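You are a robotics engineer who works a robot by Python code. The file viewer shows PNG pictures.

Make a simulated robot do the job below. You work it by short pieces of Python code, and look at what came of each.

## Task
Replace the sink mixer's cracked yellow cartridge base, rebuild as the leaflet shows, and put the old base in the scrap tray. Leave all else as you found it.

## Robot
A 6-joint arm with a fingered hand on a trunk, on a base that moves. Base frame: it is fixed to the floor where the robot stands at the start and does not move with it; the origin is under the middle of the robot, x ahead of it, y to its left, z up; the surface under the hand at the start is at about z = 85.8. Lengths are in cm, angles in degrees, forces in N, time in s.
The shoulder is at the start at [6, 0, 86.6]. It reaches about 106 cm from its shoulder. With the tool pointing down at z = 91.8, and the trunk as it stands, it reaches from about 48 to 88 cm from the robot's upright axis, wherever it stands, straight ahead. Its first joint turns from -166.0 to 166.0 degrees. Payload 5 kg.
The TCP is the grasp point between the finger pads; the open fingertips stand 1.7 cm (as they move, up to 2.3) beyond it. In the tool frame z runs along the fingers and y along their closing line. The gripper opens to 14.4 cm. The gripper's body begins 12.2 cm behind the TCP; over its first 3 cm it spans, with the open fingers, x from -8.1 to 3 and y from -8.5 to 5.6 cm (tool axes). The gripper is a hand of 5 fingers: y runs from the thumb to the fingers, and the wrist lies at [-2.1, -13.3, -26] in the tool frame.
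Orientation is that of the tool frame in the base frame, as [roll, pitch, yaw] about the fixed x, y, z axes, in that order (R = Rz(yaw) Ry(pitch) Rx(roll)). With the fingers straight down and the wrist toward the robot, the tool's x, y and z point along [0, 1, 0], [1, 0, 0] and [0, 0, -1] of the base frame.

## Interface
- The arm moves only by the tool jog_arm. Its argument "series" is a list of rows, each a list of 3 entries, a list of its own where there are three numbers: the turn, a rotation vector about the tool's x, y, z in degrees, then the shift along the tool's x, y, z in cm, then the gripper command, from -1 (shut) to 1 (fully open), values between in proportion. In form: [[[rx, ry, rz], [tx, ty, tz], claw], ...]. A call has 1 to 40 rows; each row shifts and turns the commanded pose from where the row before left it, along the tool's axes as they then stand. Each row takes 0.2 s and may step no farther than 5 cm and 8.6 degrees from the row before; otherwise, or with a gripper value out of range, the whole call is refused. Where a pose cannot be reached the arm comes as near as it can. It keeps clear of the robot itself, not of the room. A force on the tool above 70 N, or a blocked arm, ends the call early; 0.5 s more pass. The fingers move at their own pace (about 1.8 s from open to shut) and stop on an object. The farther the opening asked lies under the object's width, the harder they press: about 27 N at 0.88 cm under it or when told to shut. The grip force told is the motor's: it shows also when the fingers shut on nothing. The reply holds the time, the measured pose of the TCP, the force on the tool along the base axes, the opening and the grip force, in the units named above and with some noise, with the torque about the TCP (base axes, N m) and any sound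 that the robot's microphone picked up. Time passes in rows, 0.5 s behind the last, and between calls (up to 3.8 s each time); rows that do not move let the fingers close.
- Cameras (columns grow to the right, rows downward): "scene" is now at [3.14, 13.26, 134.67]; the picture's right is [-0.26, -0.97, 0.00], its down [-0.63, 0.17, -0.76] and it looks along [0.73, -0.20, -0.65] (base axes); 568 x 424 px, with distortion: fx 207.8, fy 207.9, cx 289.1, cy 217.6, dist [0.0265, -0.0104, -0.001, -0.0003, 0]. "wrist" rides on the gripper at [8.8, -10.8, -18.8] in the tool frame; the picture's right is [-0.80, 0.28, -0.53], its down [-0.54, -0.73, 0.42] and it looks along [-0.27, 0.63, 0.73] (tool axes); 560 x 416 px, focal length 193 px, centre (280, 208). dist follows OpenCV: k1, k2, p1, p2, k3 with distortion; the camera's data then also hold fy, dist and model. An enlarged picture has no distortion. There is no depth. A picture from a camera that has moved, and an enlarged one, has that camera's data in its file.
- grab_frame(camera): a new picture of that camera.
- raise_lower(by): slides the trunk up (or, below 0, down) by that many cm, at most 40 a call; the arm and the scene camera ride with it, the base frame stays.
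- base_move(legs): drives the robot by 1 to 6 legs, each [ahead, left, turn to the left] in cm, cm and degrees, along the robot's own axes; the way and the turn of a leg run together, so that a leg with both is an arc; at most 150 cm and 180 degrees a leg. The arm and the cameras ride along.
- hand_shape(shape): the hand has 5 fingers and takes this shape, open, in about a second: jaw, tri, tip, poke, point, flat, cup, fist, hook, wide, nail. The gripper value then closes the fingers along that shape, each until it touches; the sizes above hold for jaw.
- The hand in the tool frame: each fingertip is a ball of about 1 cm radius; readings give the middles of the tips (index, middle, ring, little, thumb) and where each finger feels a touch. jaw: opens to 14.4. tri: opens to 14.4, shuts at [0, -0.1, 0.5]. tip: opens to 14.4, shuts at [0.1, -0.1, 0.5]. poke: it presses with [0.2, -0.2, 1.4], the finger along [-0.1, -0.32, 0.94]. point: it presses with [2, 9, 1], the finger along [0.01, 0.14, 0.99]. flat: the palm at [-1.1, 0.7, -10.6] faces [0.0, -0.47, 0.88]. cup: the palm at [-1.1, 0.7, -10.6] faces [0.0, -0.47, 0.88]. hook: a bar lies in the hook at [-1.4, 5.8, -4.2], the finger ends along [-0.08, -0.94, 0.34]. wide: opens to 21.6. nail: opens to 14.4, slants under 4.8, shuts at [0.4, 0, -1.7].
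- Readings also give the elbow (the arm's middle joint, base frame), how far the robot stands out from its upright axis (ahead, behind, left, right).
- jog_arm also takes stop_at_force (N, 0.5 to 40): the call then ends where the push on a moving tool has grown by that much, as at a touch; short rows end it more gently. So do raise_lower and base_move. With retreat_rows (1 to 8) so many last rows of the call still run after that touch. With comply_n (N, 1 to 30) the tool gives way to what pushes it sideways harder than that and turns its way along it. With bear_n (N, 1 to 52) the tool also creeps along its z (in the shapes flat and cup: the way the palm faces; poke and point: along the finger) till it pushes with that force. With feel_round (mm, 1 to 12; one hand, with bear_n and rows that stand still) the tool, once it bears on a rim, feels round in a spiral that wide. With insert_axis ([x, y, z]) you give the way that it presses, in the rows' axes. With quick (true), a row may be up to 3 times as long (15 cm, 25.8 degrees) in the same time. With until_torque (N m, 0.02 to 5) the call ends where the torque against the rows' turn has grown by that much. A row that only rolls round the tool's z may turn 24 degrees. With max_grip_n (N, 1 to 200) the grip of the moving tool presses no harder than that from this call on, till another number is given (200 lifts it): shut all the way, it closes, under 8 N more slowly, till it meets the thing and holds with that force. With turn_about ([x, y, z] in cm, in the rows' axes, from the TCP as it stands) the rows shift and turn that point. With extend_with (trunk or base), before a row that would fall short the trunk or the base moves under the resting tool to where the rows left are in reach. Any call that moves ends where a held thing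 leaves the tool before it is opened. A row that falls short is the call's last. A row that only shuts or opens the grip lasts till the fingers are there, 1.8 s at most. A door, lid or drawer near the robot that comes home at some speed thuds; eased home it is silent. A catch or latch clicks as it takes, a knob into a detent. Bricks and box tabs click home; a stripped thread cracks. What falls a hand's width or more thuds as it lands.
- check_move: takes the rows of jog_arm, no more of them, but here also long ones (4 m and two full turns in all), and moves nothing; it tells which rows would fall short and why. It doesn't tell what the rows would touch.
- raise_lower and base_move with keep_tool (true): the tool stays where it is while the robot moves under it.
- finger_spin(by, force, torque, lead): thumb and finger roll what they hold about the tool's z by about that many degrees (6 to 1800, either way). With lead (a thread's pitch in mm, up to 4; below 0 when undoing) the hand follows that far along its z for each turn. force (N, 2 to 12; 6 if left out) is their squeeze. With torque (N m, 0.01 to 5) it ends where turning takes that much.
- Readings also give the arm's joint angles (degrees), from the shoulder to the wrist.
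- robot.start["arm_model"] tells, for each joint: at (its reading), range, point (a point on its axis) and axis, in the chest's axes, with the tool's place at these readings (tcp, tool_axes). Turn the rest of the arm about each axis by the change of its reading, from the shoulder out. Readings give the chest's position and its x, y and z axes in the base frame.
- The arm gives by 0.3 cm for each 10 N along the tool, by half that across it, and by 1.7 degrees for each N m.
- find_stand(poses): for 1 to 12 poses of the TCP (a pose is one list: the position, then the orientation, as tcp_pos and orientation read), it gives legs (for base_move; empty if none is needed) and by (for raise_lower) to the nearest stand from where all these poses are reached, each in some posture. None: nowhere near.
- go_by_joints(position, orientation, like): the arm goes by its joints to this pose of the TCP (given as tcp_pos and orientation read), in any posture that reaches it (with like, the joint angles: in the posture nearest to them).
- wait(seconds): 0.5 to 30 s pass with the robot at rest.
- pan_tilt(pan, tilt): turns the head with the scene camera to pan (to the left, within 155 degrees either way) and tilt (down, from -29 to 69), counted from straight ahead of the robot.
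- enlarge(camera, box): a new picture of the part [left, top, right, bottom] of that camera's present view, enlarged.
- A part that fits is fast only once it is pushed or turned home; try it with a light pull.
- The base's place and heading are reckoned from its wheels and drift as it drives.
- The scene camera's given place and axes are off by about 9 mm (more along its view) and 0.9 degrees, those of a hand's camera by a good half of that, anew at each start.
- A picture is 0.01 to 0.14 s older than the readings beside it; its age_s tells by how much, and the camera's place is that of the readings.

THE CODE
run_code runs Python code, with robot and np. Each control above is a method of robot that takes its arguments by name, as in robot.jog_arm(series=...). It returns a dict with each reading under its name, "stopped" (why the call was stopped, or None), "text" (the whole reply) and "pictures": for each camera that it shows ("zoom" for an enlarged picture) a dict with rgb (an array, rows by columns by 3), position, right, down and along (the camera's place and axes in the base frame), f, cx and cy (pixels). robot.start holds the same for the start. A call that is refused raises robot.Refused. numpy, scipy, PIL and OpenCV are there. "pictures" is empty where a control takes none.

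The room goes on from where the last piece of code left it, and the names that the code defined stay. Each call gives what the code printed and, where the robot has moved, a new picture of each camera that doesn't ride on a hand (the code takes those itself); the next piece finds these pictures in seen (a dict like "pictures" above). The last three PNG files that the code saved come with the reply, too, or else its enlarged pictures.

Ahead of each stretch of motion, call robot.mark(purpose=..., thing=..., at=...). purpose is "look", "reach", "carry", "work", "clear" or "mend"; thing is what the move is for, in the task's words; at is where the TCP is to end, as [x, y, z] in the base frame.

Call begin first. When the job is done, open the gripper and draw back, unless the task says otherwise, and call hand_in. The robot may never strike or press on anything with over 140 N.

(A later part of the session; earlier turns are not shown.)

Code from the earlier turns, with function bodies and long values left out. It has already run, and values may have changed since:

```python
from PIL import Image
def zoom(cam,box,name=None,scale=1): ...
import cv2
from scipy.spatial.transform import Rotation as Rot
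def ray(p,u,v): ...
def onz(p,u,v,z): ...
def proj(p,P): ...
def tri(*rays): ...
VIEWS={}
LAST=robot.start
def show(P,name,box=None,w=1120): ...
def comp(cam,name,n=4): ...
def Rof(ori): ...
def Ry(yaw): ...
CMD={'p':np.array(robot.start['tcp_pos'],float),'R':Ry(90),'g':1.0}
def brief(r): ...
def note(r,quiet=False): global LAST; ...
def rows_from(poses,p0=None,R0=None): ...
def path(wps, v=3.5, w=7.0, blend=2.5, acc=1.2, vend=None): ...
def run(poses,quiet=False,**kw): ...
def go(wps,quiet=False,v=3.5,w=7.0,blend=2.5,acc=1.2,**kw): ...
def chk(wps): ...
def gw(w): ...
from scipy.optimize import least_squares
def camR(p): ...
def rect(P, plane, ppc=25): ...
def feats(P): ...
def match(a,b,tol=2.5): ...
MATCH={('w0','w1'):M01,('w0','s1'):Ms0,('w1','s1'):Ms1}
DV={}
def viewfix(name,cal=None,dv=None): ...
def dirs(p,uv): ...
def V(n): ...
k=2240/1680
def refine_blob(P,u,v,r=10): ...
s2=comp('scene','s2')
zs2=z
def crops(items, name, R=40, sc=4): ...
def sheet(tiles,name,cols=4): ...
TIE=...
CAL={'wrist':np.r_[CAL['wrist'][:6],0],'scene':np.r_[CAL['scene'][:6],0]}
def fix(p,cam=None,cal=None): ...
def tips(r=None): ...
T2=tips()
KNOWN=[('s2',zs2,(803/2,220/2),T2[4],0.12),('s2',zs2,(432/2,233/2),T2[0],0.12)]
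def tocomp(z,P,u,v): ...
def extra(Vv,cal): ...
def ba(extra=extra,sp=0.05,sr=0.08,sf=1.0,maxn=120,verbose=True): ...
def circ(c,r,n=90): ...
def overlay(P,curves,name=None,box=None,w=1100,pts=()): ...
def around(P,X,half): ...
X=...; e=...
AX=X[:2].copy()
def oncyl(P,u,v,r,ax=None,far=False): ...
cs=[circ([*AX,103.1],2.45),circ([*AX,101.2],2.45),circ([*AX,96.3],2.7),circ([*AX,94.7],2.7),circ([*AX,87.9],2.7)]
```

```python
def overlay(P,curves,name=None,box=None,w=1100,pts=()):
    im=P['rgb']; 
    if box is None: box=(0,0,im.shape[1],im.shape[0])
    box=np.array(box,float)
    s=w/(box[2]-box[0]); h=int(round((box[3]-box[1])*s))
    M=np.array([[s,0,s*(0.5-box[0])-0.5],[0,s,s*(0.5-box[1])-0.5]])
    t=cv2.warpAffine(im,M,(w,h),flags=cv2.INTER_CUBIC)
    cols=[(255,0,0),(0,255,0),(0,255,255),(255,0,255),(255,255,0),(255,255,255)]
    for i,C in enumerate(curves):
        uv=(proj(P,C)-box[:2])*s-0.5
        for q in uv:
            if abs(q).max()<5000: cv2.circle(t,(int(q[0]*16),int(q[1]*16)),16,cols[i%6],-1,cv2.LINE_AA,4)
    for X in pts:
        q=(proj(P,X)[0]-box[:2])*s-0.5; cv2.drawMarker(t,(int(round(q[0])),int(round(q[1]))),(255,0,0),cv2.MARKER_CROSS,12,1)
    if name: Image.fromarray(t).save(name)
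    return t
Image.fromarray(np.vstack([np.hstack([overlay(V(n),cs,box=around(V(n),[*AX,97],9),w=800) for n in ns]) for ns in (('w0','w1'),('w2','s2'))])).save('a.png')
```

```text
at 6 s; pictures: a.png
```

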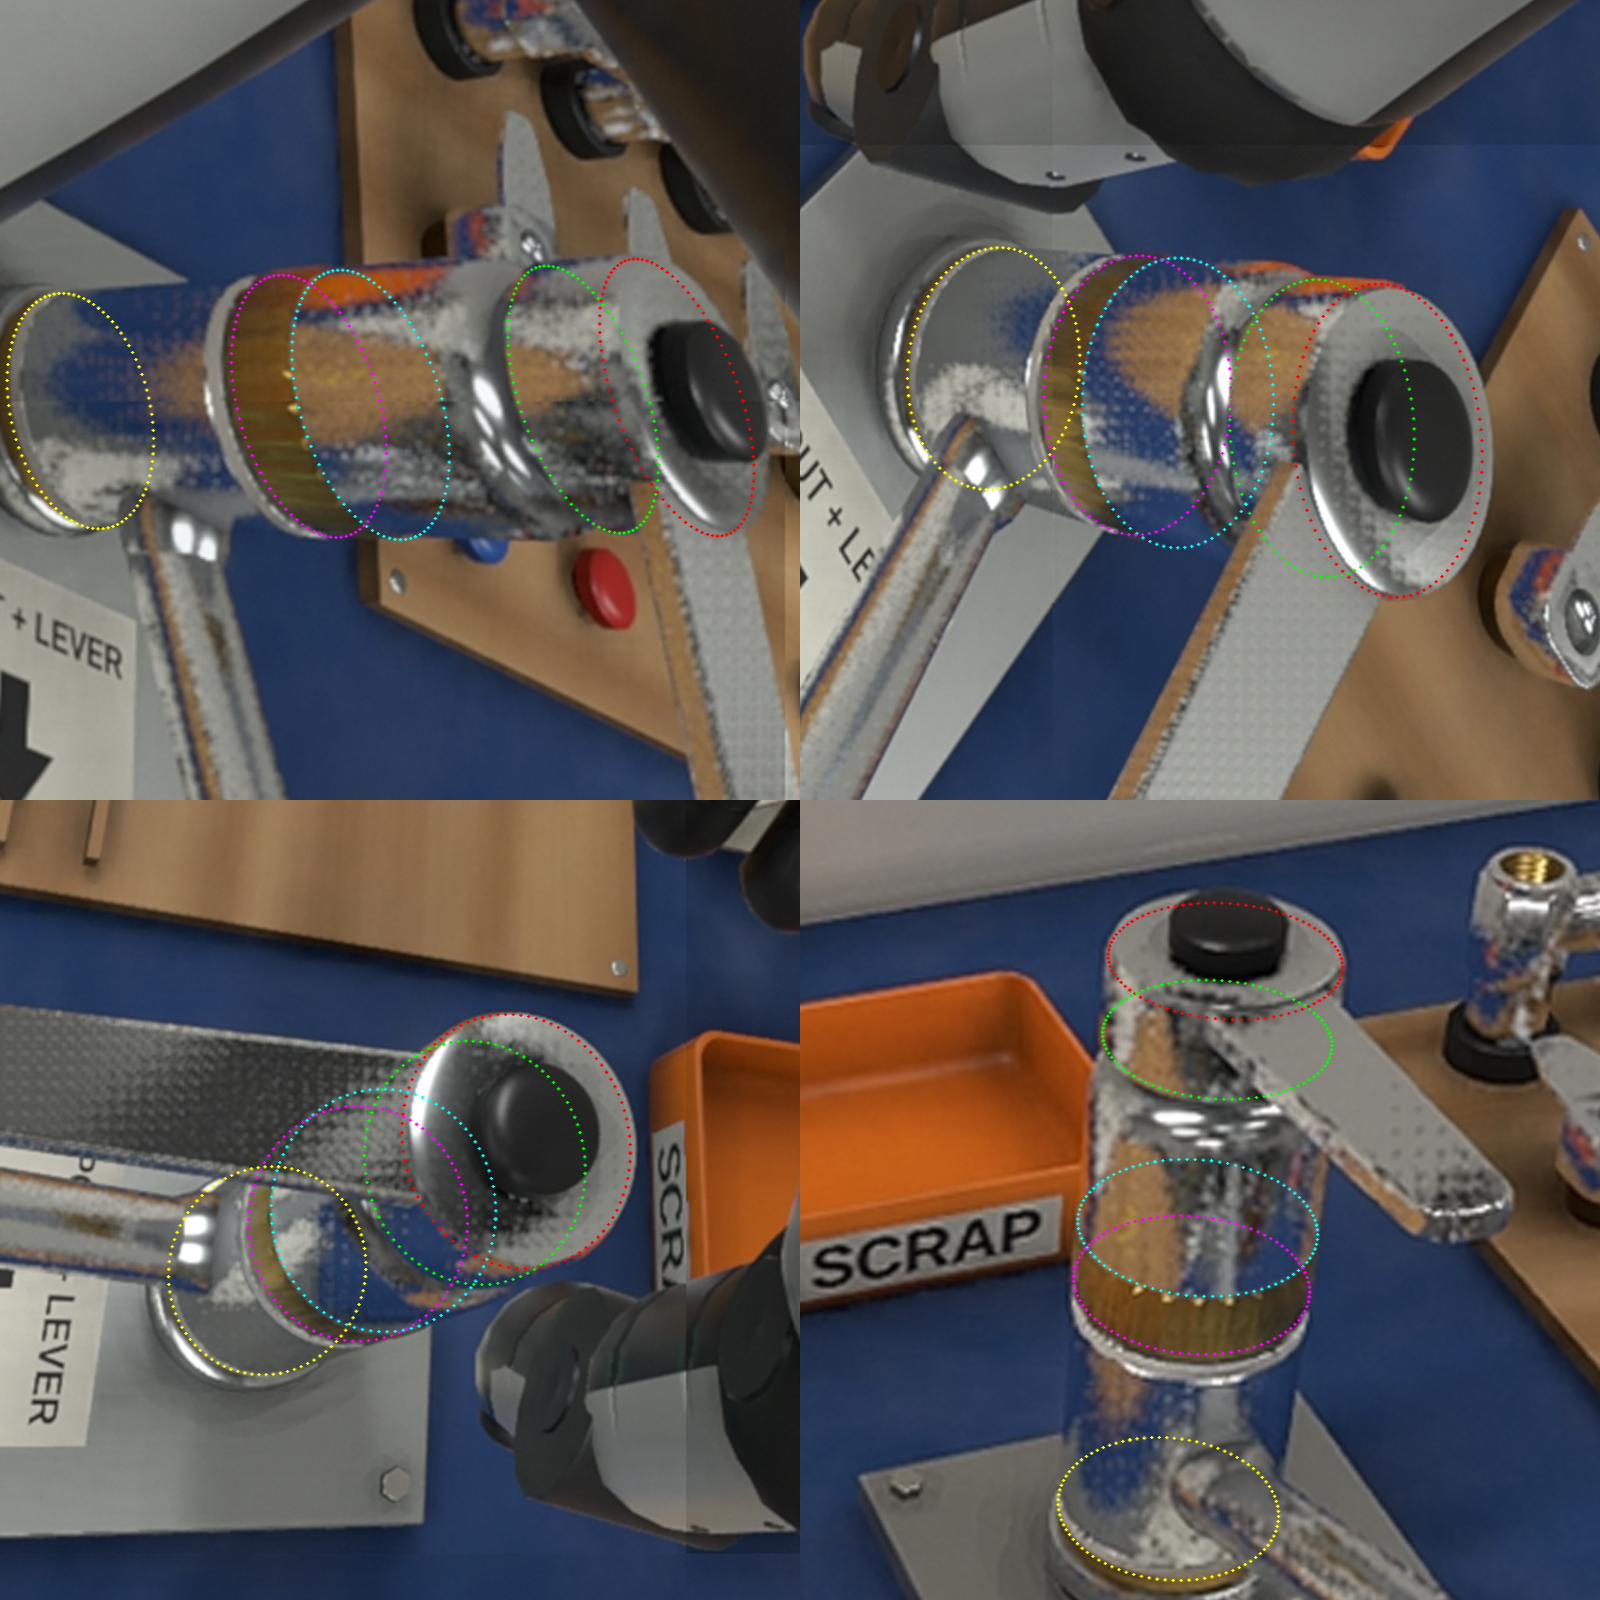

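```python
AX=np.array([53.98,-9.76])
def grip(g,n=1,quiet=False,**kw): return run([(CMD['p'].copy(),CMD['R'],g)]*n,quiet,**kw)
r=go([((53.97,-9.79,105.5),160,gw(6.8)),((53.97,-9.79,102.9),160,gw(6.4))],v=2.0)
r=grip(-1,3,max_grip_n=20)
def fitc(T):
    a,b,c=T[0,:2],T[1,:2],T[4,:2]
    A=2*np.array([b-a,c-a]);x=np.linalg.solve(A,[b@b-a@a,c@c-a@a]);return x,np.linalg.norm(x-a)
print(tips()[[0,1,4]],fitc(tips()))
zw=zoom('wrist',[215,195,335,295],'a.png',2); z=zoom('scene',[275,145,365,220],'b.png',2)
```

```text
clock: 7.7
tcp_pos: [53.82, -9.82, 102.93]
orientation: [-179.7, -0.2, 159.7]
ft_force: [-0.5, -0.3, 0.7]
moment: [-0.02, -0.01, -0.01]
grip_width: 6.4
grip_force: 0.0
fingertips: [[1.11, 4.22, 0.56], [-1.16, 4.17, 0.44], [-3.46, -1.05, -7.9], [-5.14, -1.2, -8.75], [-0.01, -4.34, 0.31]]
joint angles: [26.9, 10.6, 0.0, 73.1, -5.5, 122.9, -134.0]
joints allow a turn about the tool's z of: [190.0, -20.0]
meas-cmd [-0.15 -0.03  0.03] [0.3 0.2 0.3] stopped: None
clock: 9.8
tcp_pos: [53.8, -9.84, 102.96]
orientation: [-179.8, 0.0, 159.7]
ft_force: [0.5, 1.7, 0.3]
mean force: [0.02, 0.47, 0.27]
moment: [-0.01, -0.02, -0.02]
grip_width: 4.27
grip_force: 19.9
fingertips: [[1.27, 2.84, 0.48], [-1.19, 3.0, 0.52], [-3.44, -0.92, -9.0], [-5.21, -0.86, -9.71], [0.02, -3.32, 0.46]]
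touch: [[1.03, 2.23, 0.48], [-1.01, 2.24, 0.47], -, -, [-0.09, -2.48, 0.39]]
joint angles: [27.0, 10.5, 0.0, 73.2, -5.4, 122.8, -134.1]
joints allow a turn about the tool's z of: [190.0, -20.0]
meas-cmd [-0.17 -0.05  0.06] [0.2 0.  0.3] stopped: None
[[ 53.59  -6.74 102.47]
 [ 55.96  -7.44 102.43]
 [ 52.63 -12.95 102.51]] (array([53.92, -9.97]), np.float64(3.246953055018582))
at 10 s; pictures: scene, a.png, b.png
```

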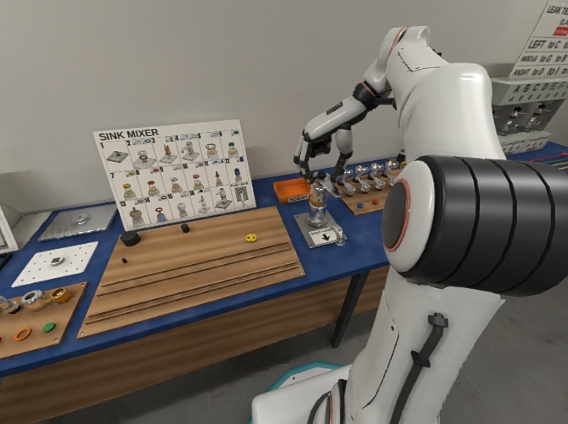

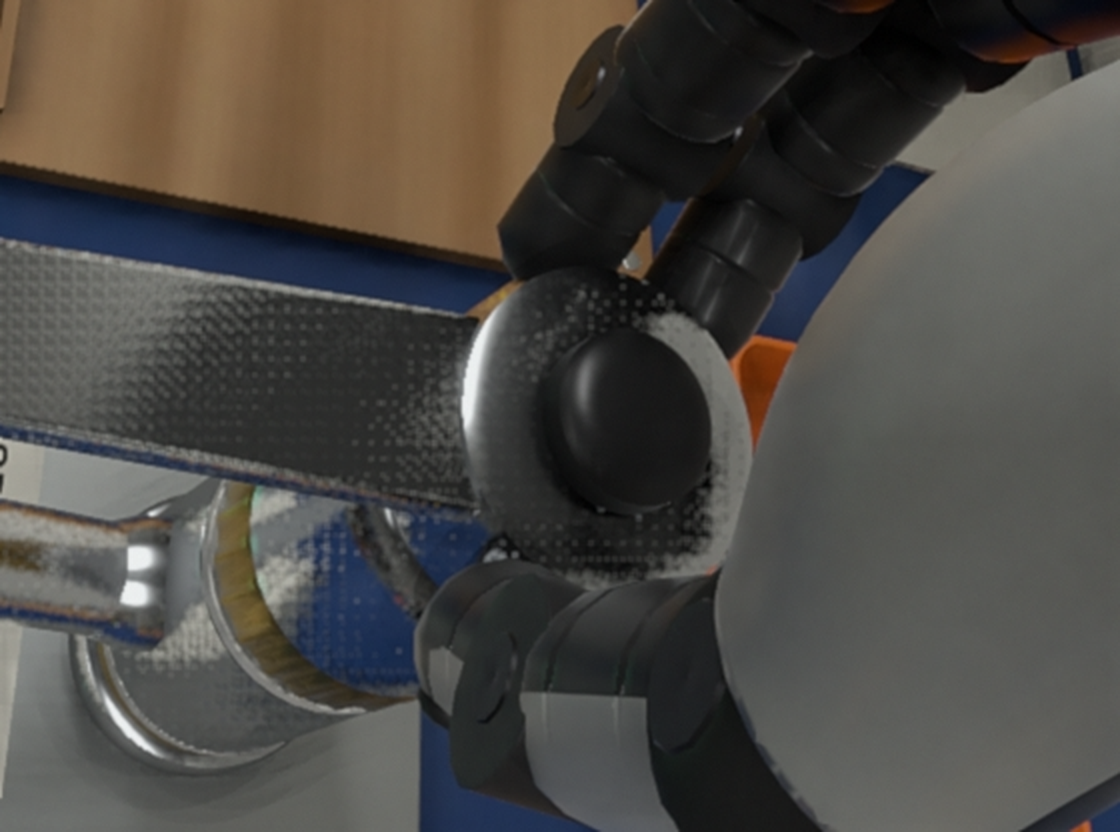

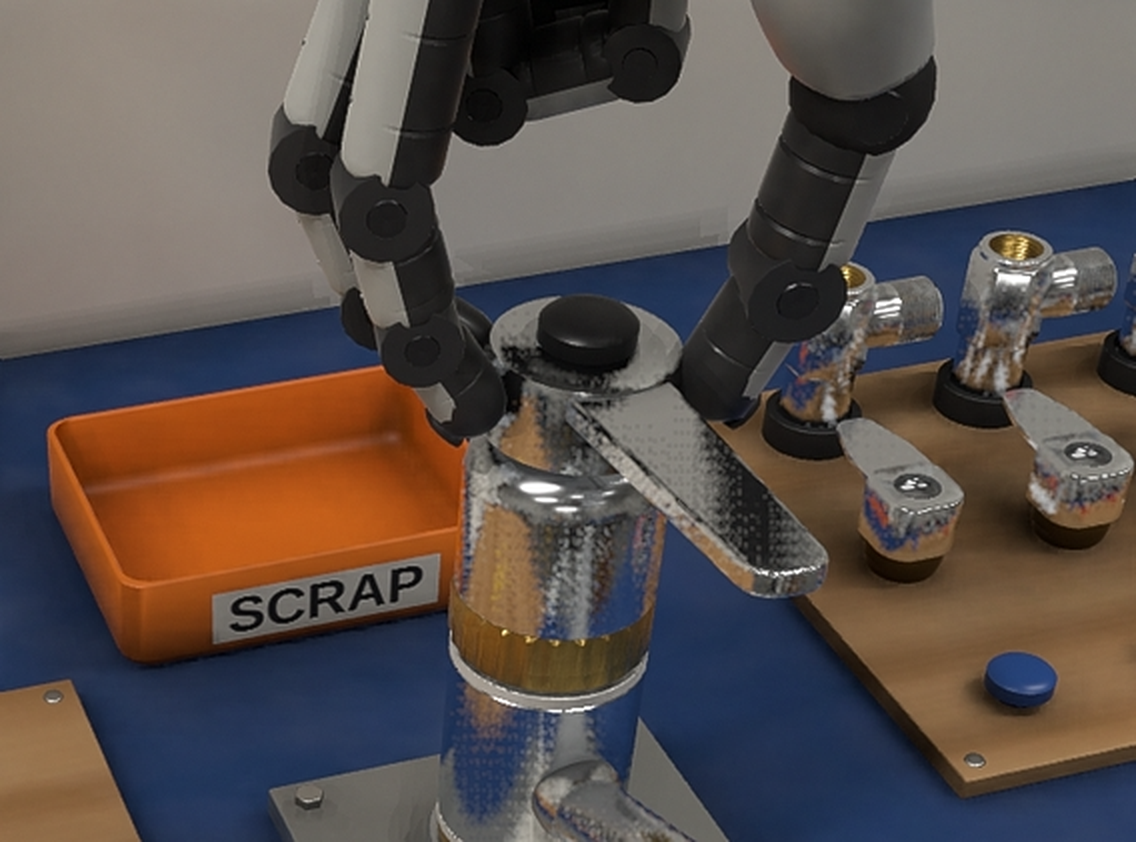

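```python
GR={'lever':dict(LAST)}
w3=comp('wrist','w3')
for a,b in [('w2','w3'),('w1','w3'),('w3','s2')]:
    MATCH[(a,b)]=match(a,b,1.5); print(a,b,len(MATCH[(a,b)]))
ba(sf=0.01)
cs=[circ([*AX,103.1],2.45),circ([*AX,103.85],1.2),circ([*AX,96.25],2.7),circ([*AX,94.5],2.7)]
overlay(fix(zw,'wrist'),cs,'a.png')
```

```text
w2 w3 1369
w1 w3 242
w3 s2 53
cost 1653.683802349291
wrist [ 0.02  0.08 -0.21 -0.27 -0.17  0.16  0.  ] +- [0.11 0.16 0.16 0.14 0.12 0.18 0.01]
scene [ 0.13 -0.37  3.7   0.22 -0.14  0.45  0.  ] +- [0.27 0.12 0.27 0.09 0.2  0.17 0.01]
{('w0', 'w1'): 0.17, ('w0', 's1'): 0.15, ('w1', 's1'): 0.19, ('w0', 'w2'): 0.5, ('w1', 'w2'): 0.33, ('w2', 's2'): 0.41, ('w1', 's2'): 0.14, ('w0', 's2'): 0.14, ('w2', 'w3'): 0.12, ('w1', 'w3'): 0.36, ('w3', 's2'): 0.39}
s1 [-0.01 -0.    0.    0.   -0.    0.  ]
s2 [ 0.02  0.   -0.    0.    0.   -0.  ]
w0 [-0.01  0.05 -0.03  0.01  0.13  0.06]
w1 [-0.   -0.05  0.01  0.04 -0.12  0.01]
w2 [ 0.    0.04 -0.04  0.08 -0.01  0.02]
w3 [ 0.01 -0.01  0.06 -0.06  0.03 -0.09]
[-0.29  0.45 -0.22  0.26  0.74 -0.05  0.23 -0.08 -0.43  0.49 -0.01  0.29 -0.76 -0.39  0.15 -0.15  0.16 -0.27  0.26  0.23  0.01 -0.23  0.22  0.26
  0.07  0.24 -0.14 -0.43  0.12 -0.97]
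at 10 s; pictures: a.png
```

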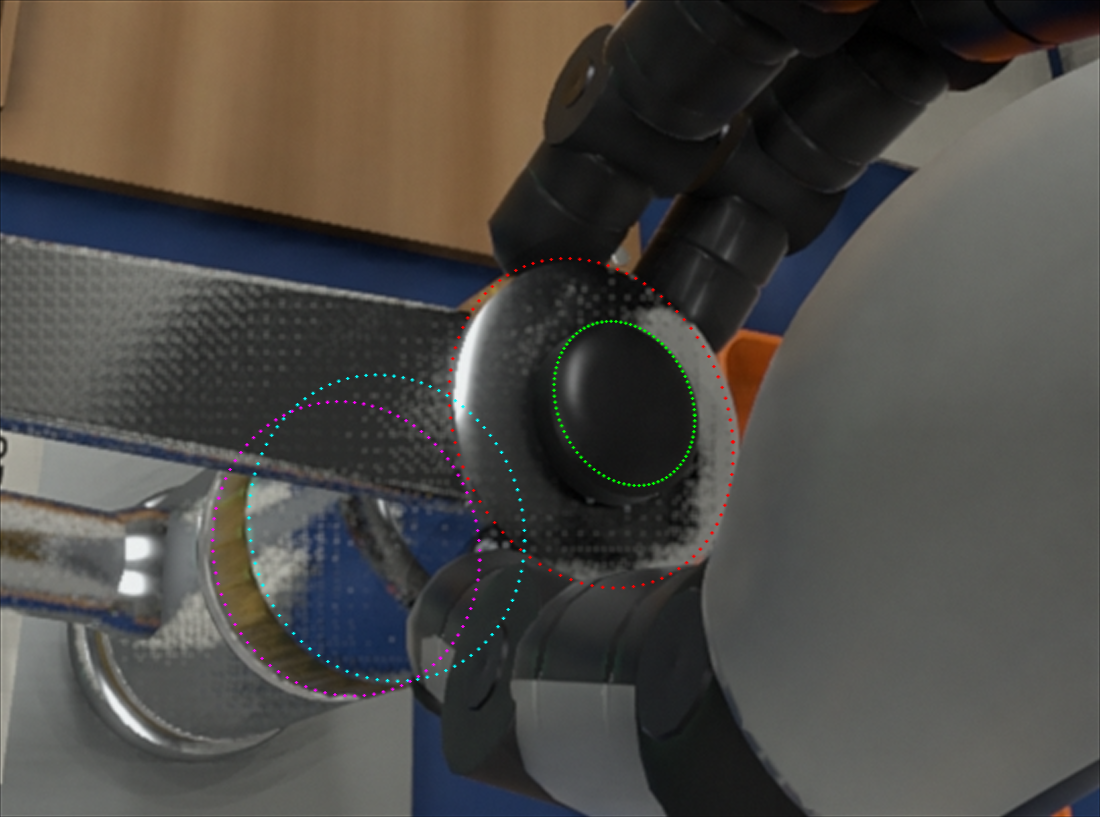

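```python
robot.mark(purpose='work',thing='lever with its cap',at=[53.97,-9.79,106.5])
def sync(r=None,off=None):
    r=r or LAST
    CMD['p']=np.array(r['tcp_pos'],float)-(0 if off is None else off)
p=CMD['p'].copy()
r=go([(p+[0,0,3.6],None,None)],v=0.5,acc=0.25,stop_at_force=25)
print(r['text'])
z=zoom('scene',[275,135,365,210],'b.png',2);zw=zoom('wrist',[195,195,335,300],'a.png',2)
```

```text
clock: 12.1
tcp_pos: [53.81, -9.87, 106.62]
orientation: [180.0, 0.0, 160.2]
ft_force: [0.3, 0.0, -1.5]
moment: [0.02, -0.04, -0.01]
grip_width: 4.15
grip_force: 20.0
fingertips: [[1.27, 2.84, 0.48], [-1.19, 3.0, 0.52], [-3.47, -0.64, -9.32], [-5.13, -0.83, -10.05], [0.02, -3.32, 0.46]]
touch: [[1.02, 2.1, 0.5], [-0.98, 2.38, 0.64], -, -, [-0.11, -2.51, 0.4]]
joint angles: [27.1, 12.6, 0.0, 65.2, -9.8, 131.1, -136.1]
joints allow a turn about the tool's z of: [180.0, -20.0]
heard: pop
meas-cmd [-0.16 -0.08  0.12] [-0.   0.  -0.2] stopped: None
clock: 12.1
tcp_pos: [53.81, -9.87, 106.62]
orientation: [180.0, 0.0, 160.2]
ft_force: [0.3, 0.0, -1.5]
moment: [0.02, -0.04, -0.01]
grip_width: 4.15
grip_force: 20.0
shape: tri
fingertips: [[1.27, 2.84, 0.48], [-1.19, 3.0, 0.52], [-3.47, -0.64, -9.32], [-5.13, -0.83, -10.05], [0.02, -3.32, 0.46]]
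touch: [[1.02, 2.1, 0.5], [-0.98, 2.38, 0.64], -, -, [-0.11, -2.51, 0.4]]
joint angles: [27.1, 12.6, 0.0, 65.2, -9.8, 131.1, -136.1]
elbow: [16.34, -5.43, 120.35]
joints allow a turn about the tool's z of: [180.0, -20.0]
trunk travel left (down, up): [-27.5, 31.5]
robot x, y, heading: [0.24, -0.16, 0.2]
stands out: [63.3, 31.9, 31.9, 31.9]
chest position: [0.17, -0.04, 86.62]
chest axes: [[1.0, 0.0, -0.0009], [0.0, 1.0, 0.0001], [0.0009, -0.0001, 1.0]]
head pan, tilt: [-15.0, 40.8]
heard: pop
at 12 s; pictures: scene, b.png, a.png
```

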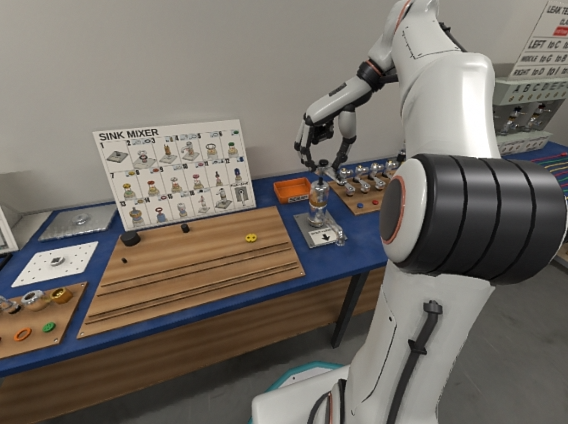

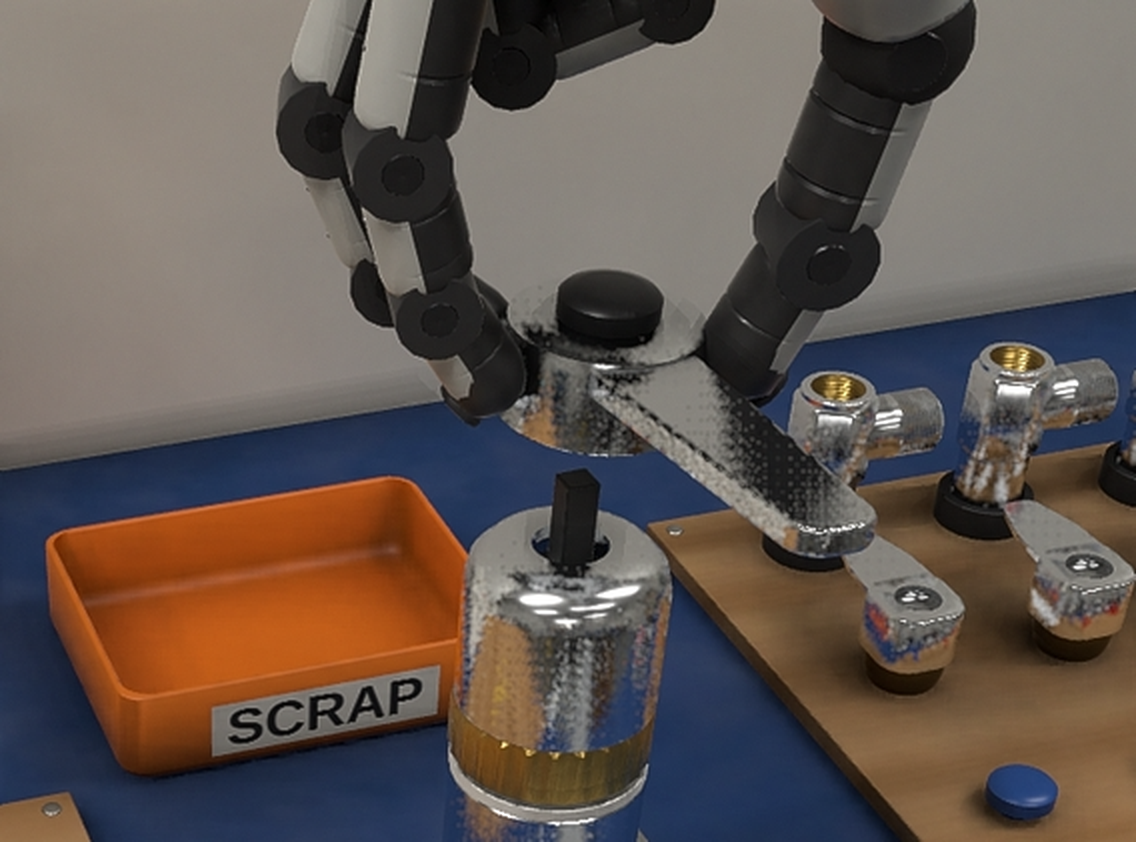

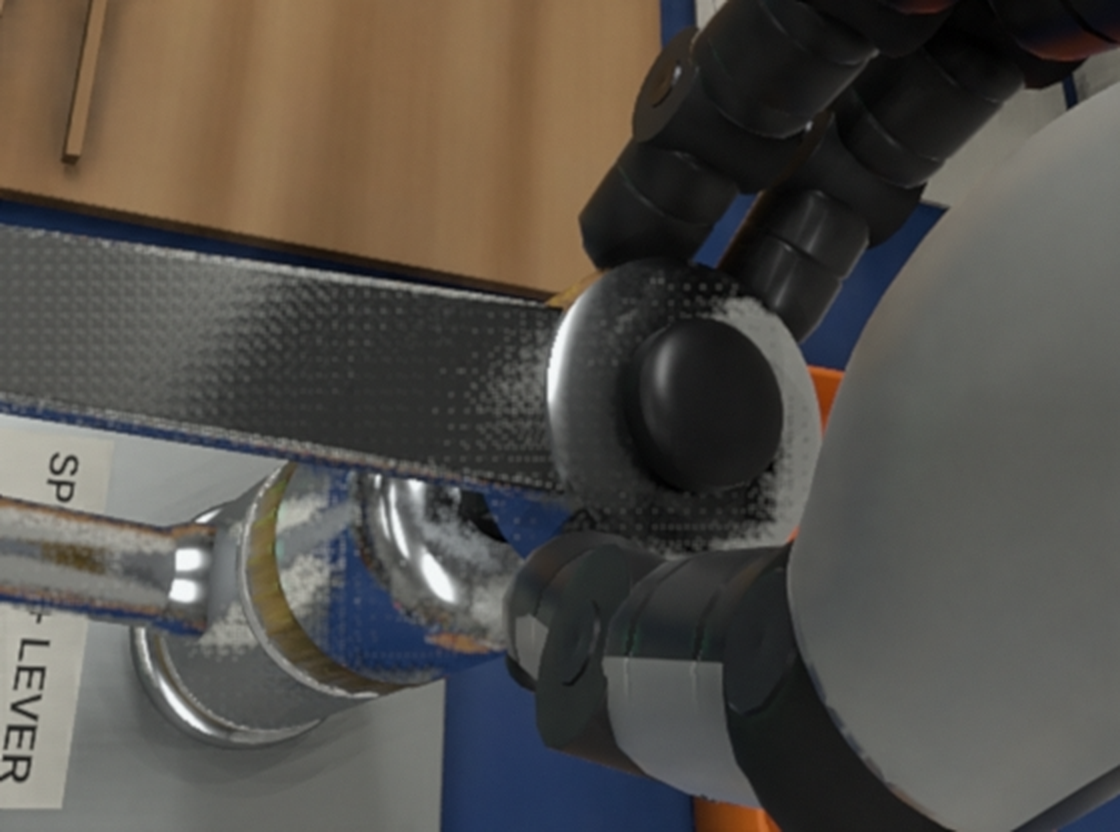

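```python
GR['lever_up']=dict(LAST); ZL=zw
def topmap(P,x0,x1,y0,y1,z,ppc,grid=5,lab=True):
    # up = +x, left = +y
    t=rect(P,(np.array([x1,y1,z],float),np.array([0,-1.,0]),np.array([-1.,0,0]),y1-y0,x1-x0),ppc).copy()
    if grid:
        for x in np.arange(np.ceil(x0/grid)*grid,x1,grid):
            for y in np.arange(np.ceil(y0/grid)*grid,y1,grid):
                q=(int(round((y1-y)*ppc-.5)),int(round((x1-x)*ppc-.5)));cv2.drawMarker(t,q,(0,255,255),cv2.MARKER_CROSS,7,1)
                if lab: cv2.putText(t,'%g,%g'%(x,y),(q[0]+3,q[1]-3),0,0.35,(255,255,255),1)
    return t
Image.fromarray(topmap(V('s2'),30,82,-25,55,85.8,20)).save('a.png')
Image.fromarray(np.hstack([topmap(V(n),50,57,9,16,86.35,80,1) for n in('w1','w2','s2')])).save('b.png')
```

```text
at 12 s; pictures: a.png, b.png
```

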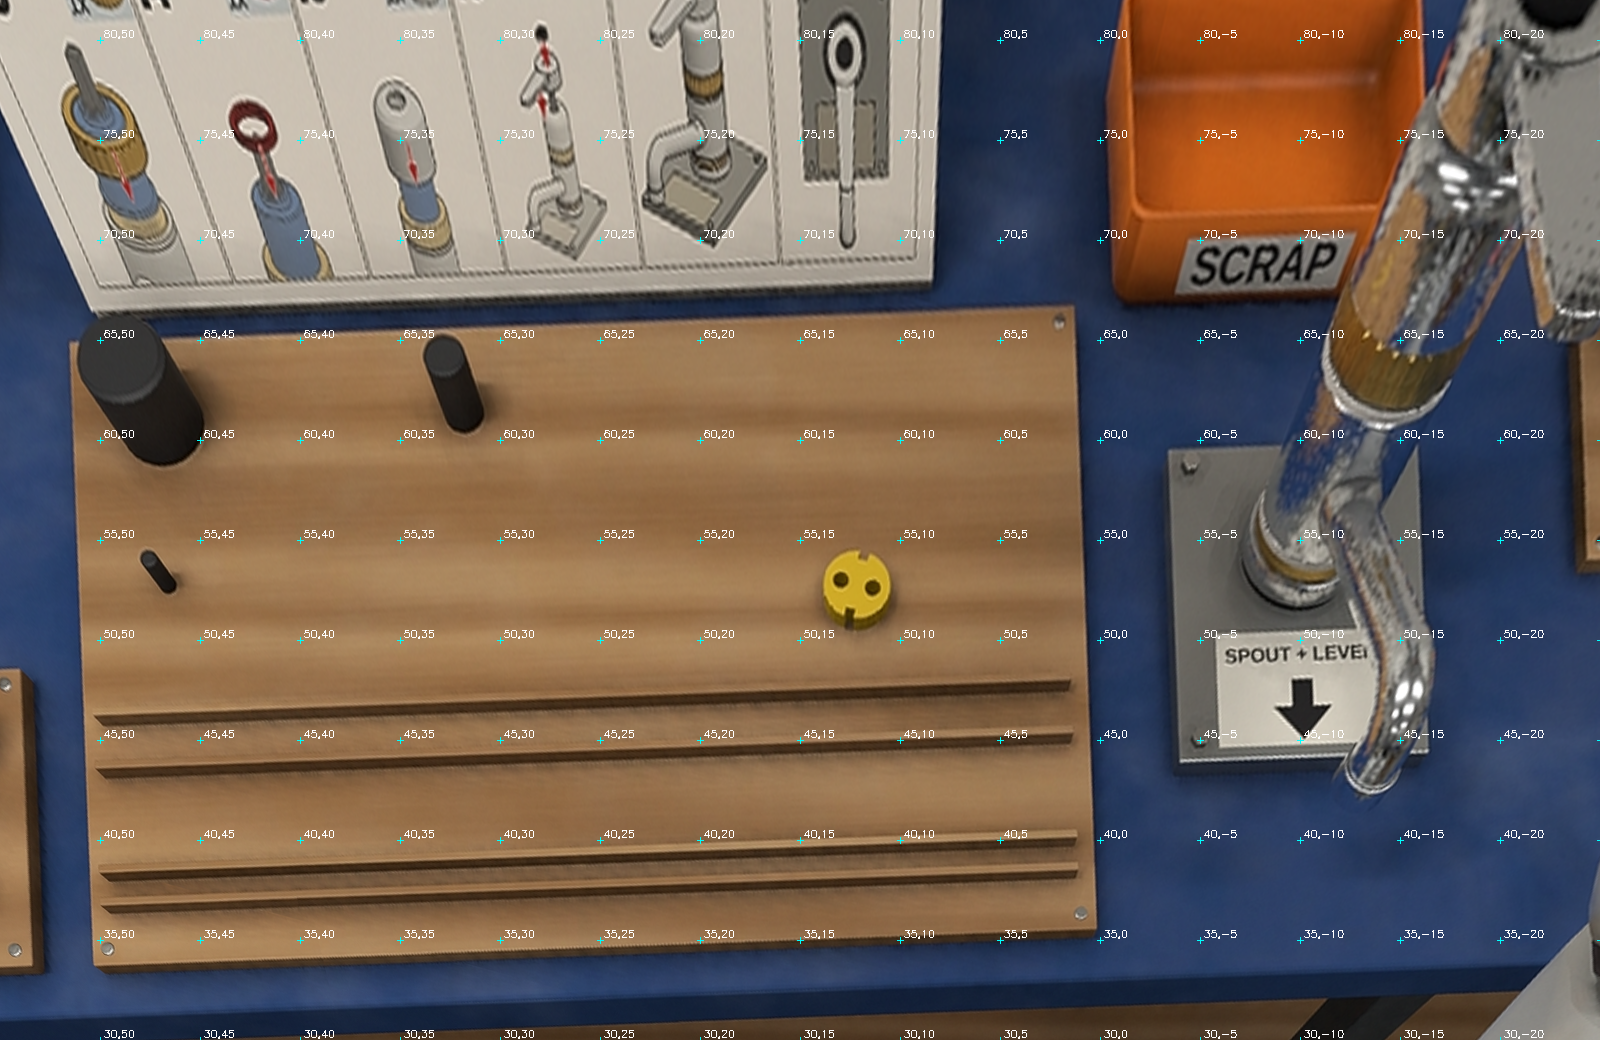

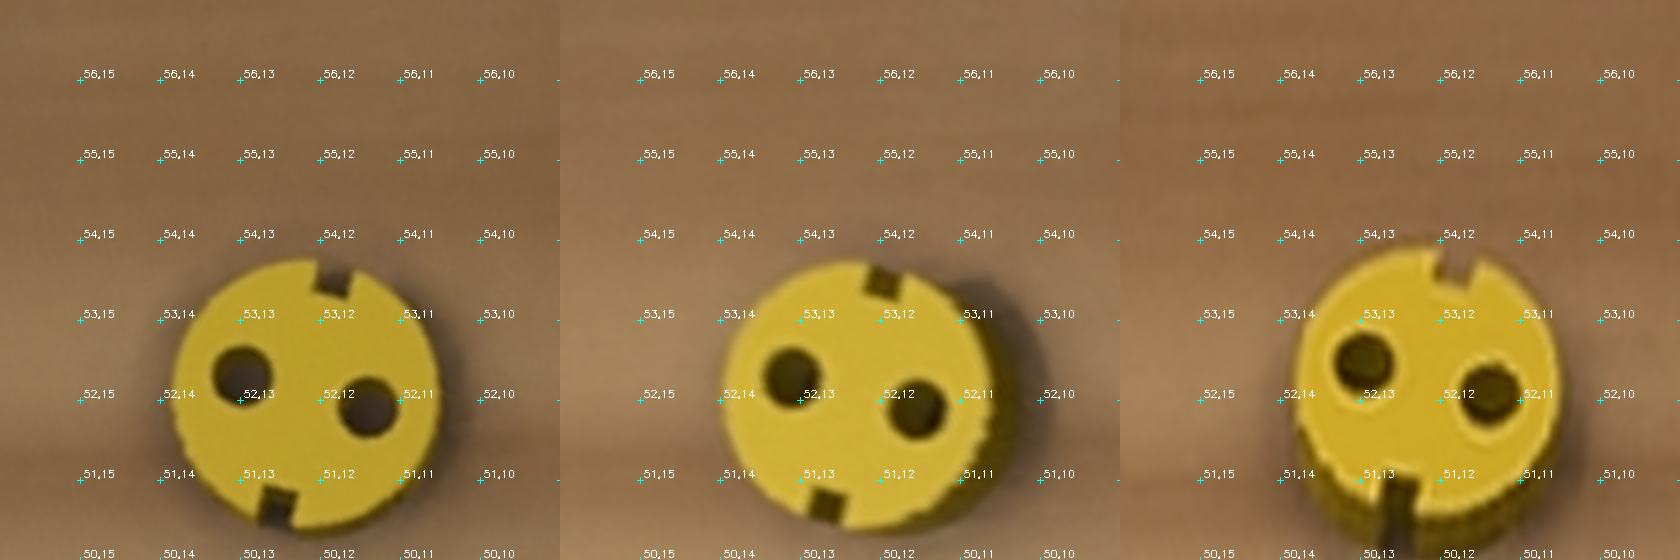

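```python
robot.mark(purpose='carry',thing='lever with its cap',at=[55.5,38,87.65])
r=go([((54.2,-1,107),160,None),((55.5,38,95),160,None),((55.5,38,88.2),160,None)],blend=5)
def creep(dz,step=0.1,f=2.0,quiet=False,**kw):
    n=int(np.ceil(abs(dz)/step-1e-6));p0=CMD['p'].copy();off=np.array(LAST['tcp_pos'])-p0
    poses=[(p0+[0,0,dz*(i+1)/n],CMD['R'],CMD['g']) for i in range(n)]
    r=run(poses,quiet,stop_at_force=f,**kw)
    if r['stopped']:
        CMD['p'][2]=r['tcp_pos'][2]-off[2]
    return r
r=creep(-1.0,0.1,2.0)
```

```text
clock: 17.1
tcp_pos: [55.32, 37.88, 88.29]
orientation: [180.0, 0.0, 160.2]
ft_force: [0.6, -0.5, -1.1]
moment: [0.04, -0.02, -0.02]
grip_width: 4.0
grip_force: 20.0
fingertips: [[1.17, 2.76, 0.5], [-1.19, 3.0, 0.52], [-3.53, -0.71, -9.24], [-5.13, -0.83, -10.05], [0.03, -3.21, 0.43]]
touch: [[0.9, 2.08, 0.5], [-1.08, 2.35, 0.57], -, -, [-0.14, -2.67, 0.42]]
joint angles: [-27.7, 13.2, 0.0, 90.2, 14.7, 60.8, -72.9]
joints allow a turn about the tool's z of: [150.0, -70.0]
meas-cmd [-0.18 -0.12  0.09] [-0.   0.  -0.2] stopped: None
clock: 18.9
tcp_pos: [55.34, 37.78, 87.93]
orientation: [-179.9, 0.0, 160.2]
ft_force: [0.0, 0.6, 0.0]
moment: [-0.02, 0.02, -0.04]
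grip_width: 4.0
grip_force: 19.7
shape: tri
fingertips: [[1.17, 2.76, 0.5], [-1.19, 3.0, 0.52], [-3.53, -0.71, -9.24], [-5.13, -0.83, -10.05], [0.02, -3.25, 0.38]]
touch: [[0.98, 2.14, 0.48], [-1.1, 2.28, 0.65], -, -, [-0.22, -2.58, 0.5]]
joint angles: [-27.6, 13.4, 0.0, 90.3, 14.9, 60.5, -73.0]
elbow: [16.82, 5.71, 120.05]
joints allow a turn about the tool's z of: [150.0, -70.0]
trunk travel left (down, up): [-27.5, 31.5]
robot x, y, heading: [0.24, -0.16, 0.2]
stands out: [64.8, 31.9, 45.7, 31.9]
chest position: [0.03, 0.07, 86.57]
chest axes: [[1.0, 0.0, -0.0009], [0.0, 1.0, -0.0012], [0.0009, 0.0012, 1.0]]
head pan, tilt: [-15.0, 40.8]
stopped in row 6: the force on the tool changed by as much as was asked; the commanded pose now lies on the row's line, as far along as the tool got
meas-cmd [-0.16 -0.22  0.73] [ 0.1 -0.  -0.2] stopped: stopped in row 6: the force on the tool changed by as much as was asked; the commanded pose now lies on the row's line, as far along as the tool got
at 19 s; pictures: scene
```

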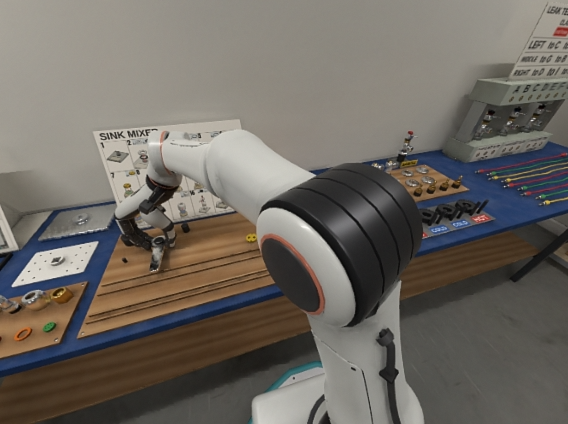

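```python
z=zoom('scene',[115,215,205,285],'b.png',2);zw=zoom('wrist',[195,195,335,300],'a.png',2)
```

```text
at 19 s; pictures: b.png, a.png
```

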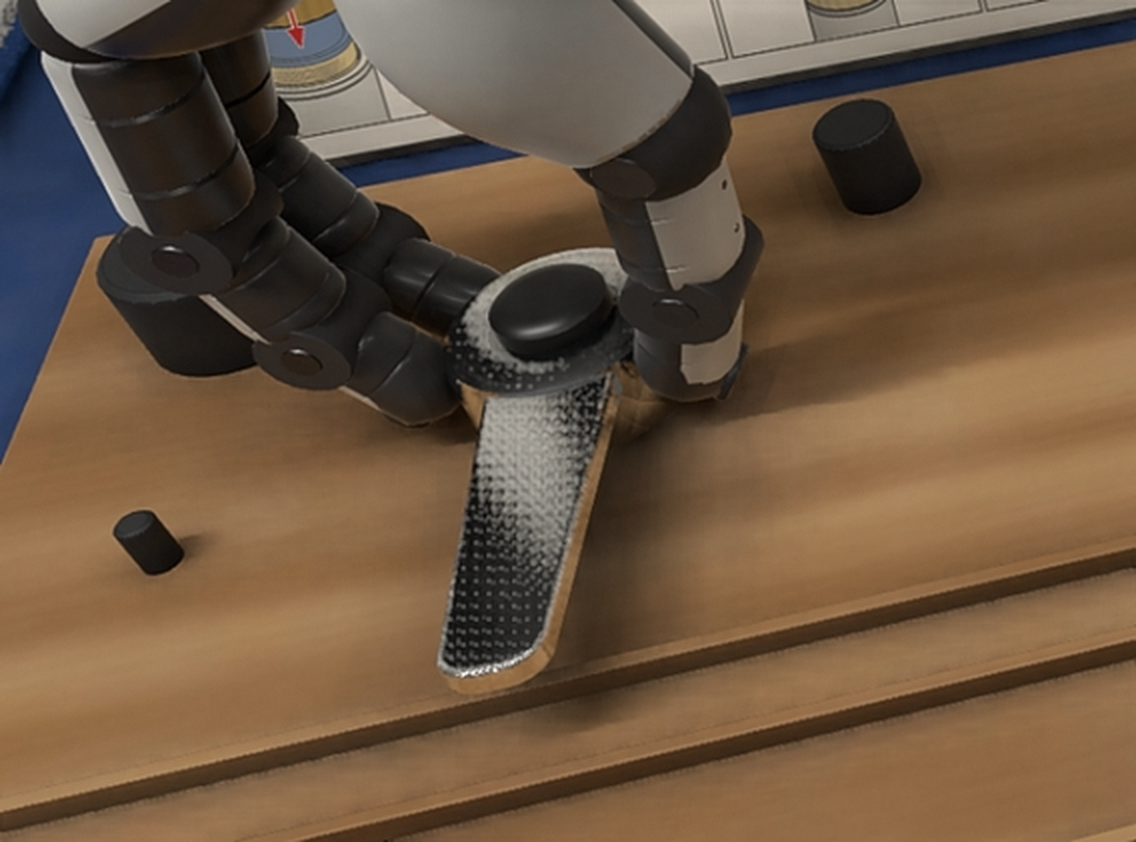

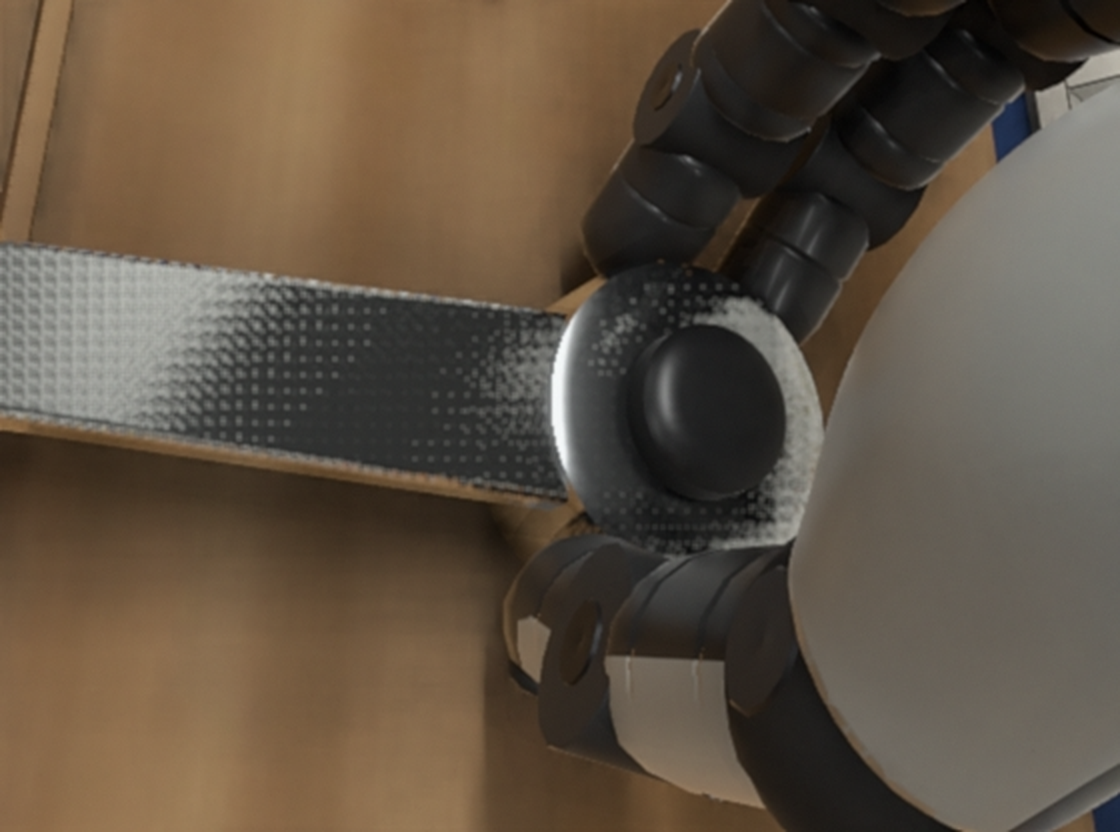

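```python
GR['lever_down']=dict(LAST); ZLd=zw
robot.mark(purpose='clear',thing='lever with its cap',at=[55.5,38,93])
r=grip(gw(6.3),1,quiet=True)
def off(): return np.array(LAST['tcp_pos'])-CMD['p']
CMD['p']=CMD['p']+np.array([-0.15,-0.12,0.05])
robot.mark(purpose='reach',thing='chrome dome',at=[53.9,-9.86,99.1])
p=CMD['p'].copy()
r=go([(p+[0,0,7],160,gw(6.5)),((54,0,107.5),128,gw(7.5)),((53.9,-9.86,106.5),122,gw(7.5))],blend=5)
w4=comp('wrist','w4'); show(w4,'a.png',w=1680)
zw=zoom('wrist',[205,215,305,295],'b.png',2)
```

```text
clock: 25.8
tcp_pos: [53.83, -9.86, 106.57]
orientation: [-179.7, 0.0, 122.1]
ft_force: [-0.3, 0.2, -0.1]
moment: [0.01, 0.01, 0.02]
grip_width: 7.38
grip_force: 0.0
fingertips: [[1.31, 4.67, 0.56], [-1.16, 4.61, 0.57], [-3.59, -0.97, -7.85], [-5.19, -1.14, -8.69], [0.09, -4.82, 0.42]]
joint angles: [26.4, -2.8, 0.0, 83.3, 2.3, 95.6, -87.6]
joints allow a turn about the tool's z of: [140.0, -50.0]
meas-cmd [-0.07 -0.    0.07] [ 0.3 -0.  -0.1] stopped: None
at 26 s; pictures: scene, a.png, b.png
```

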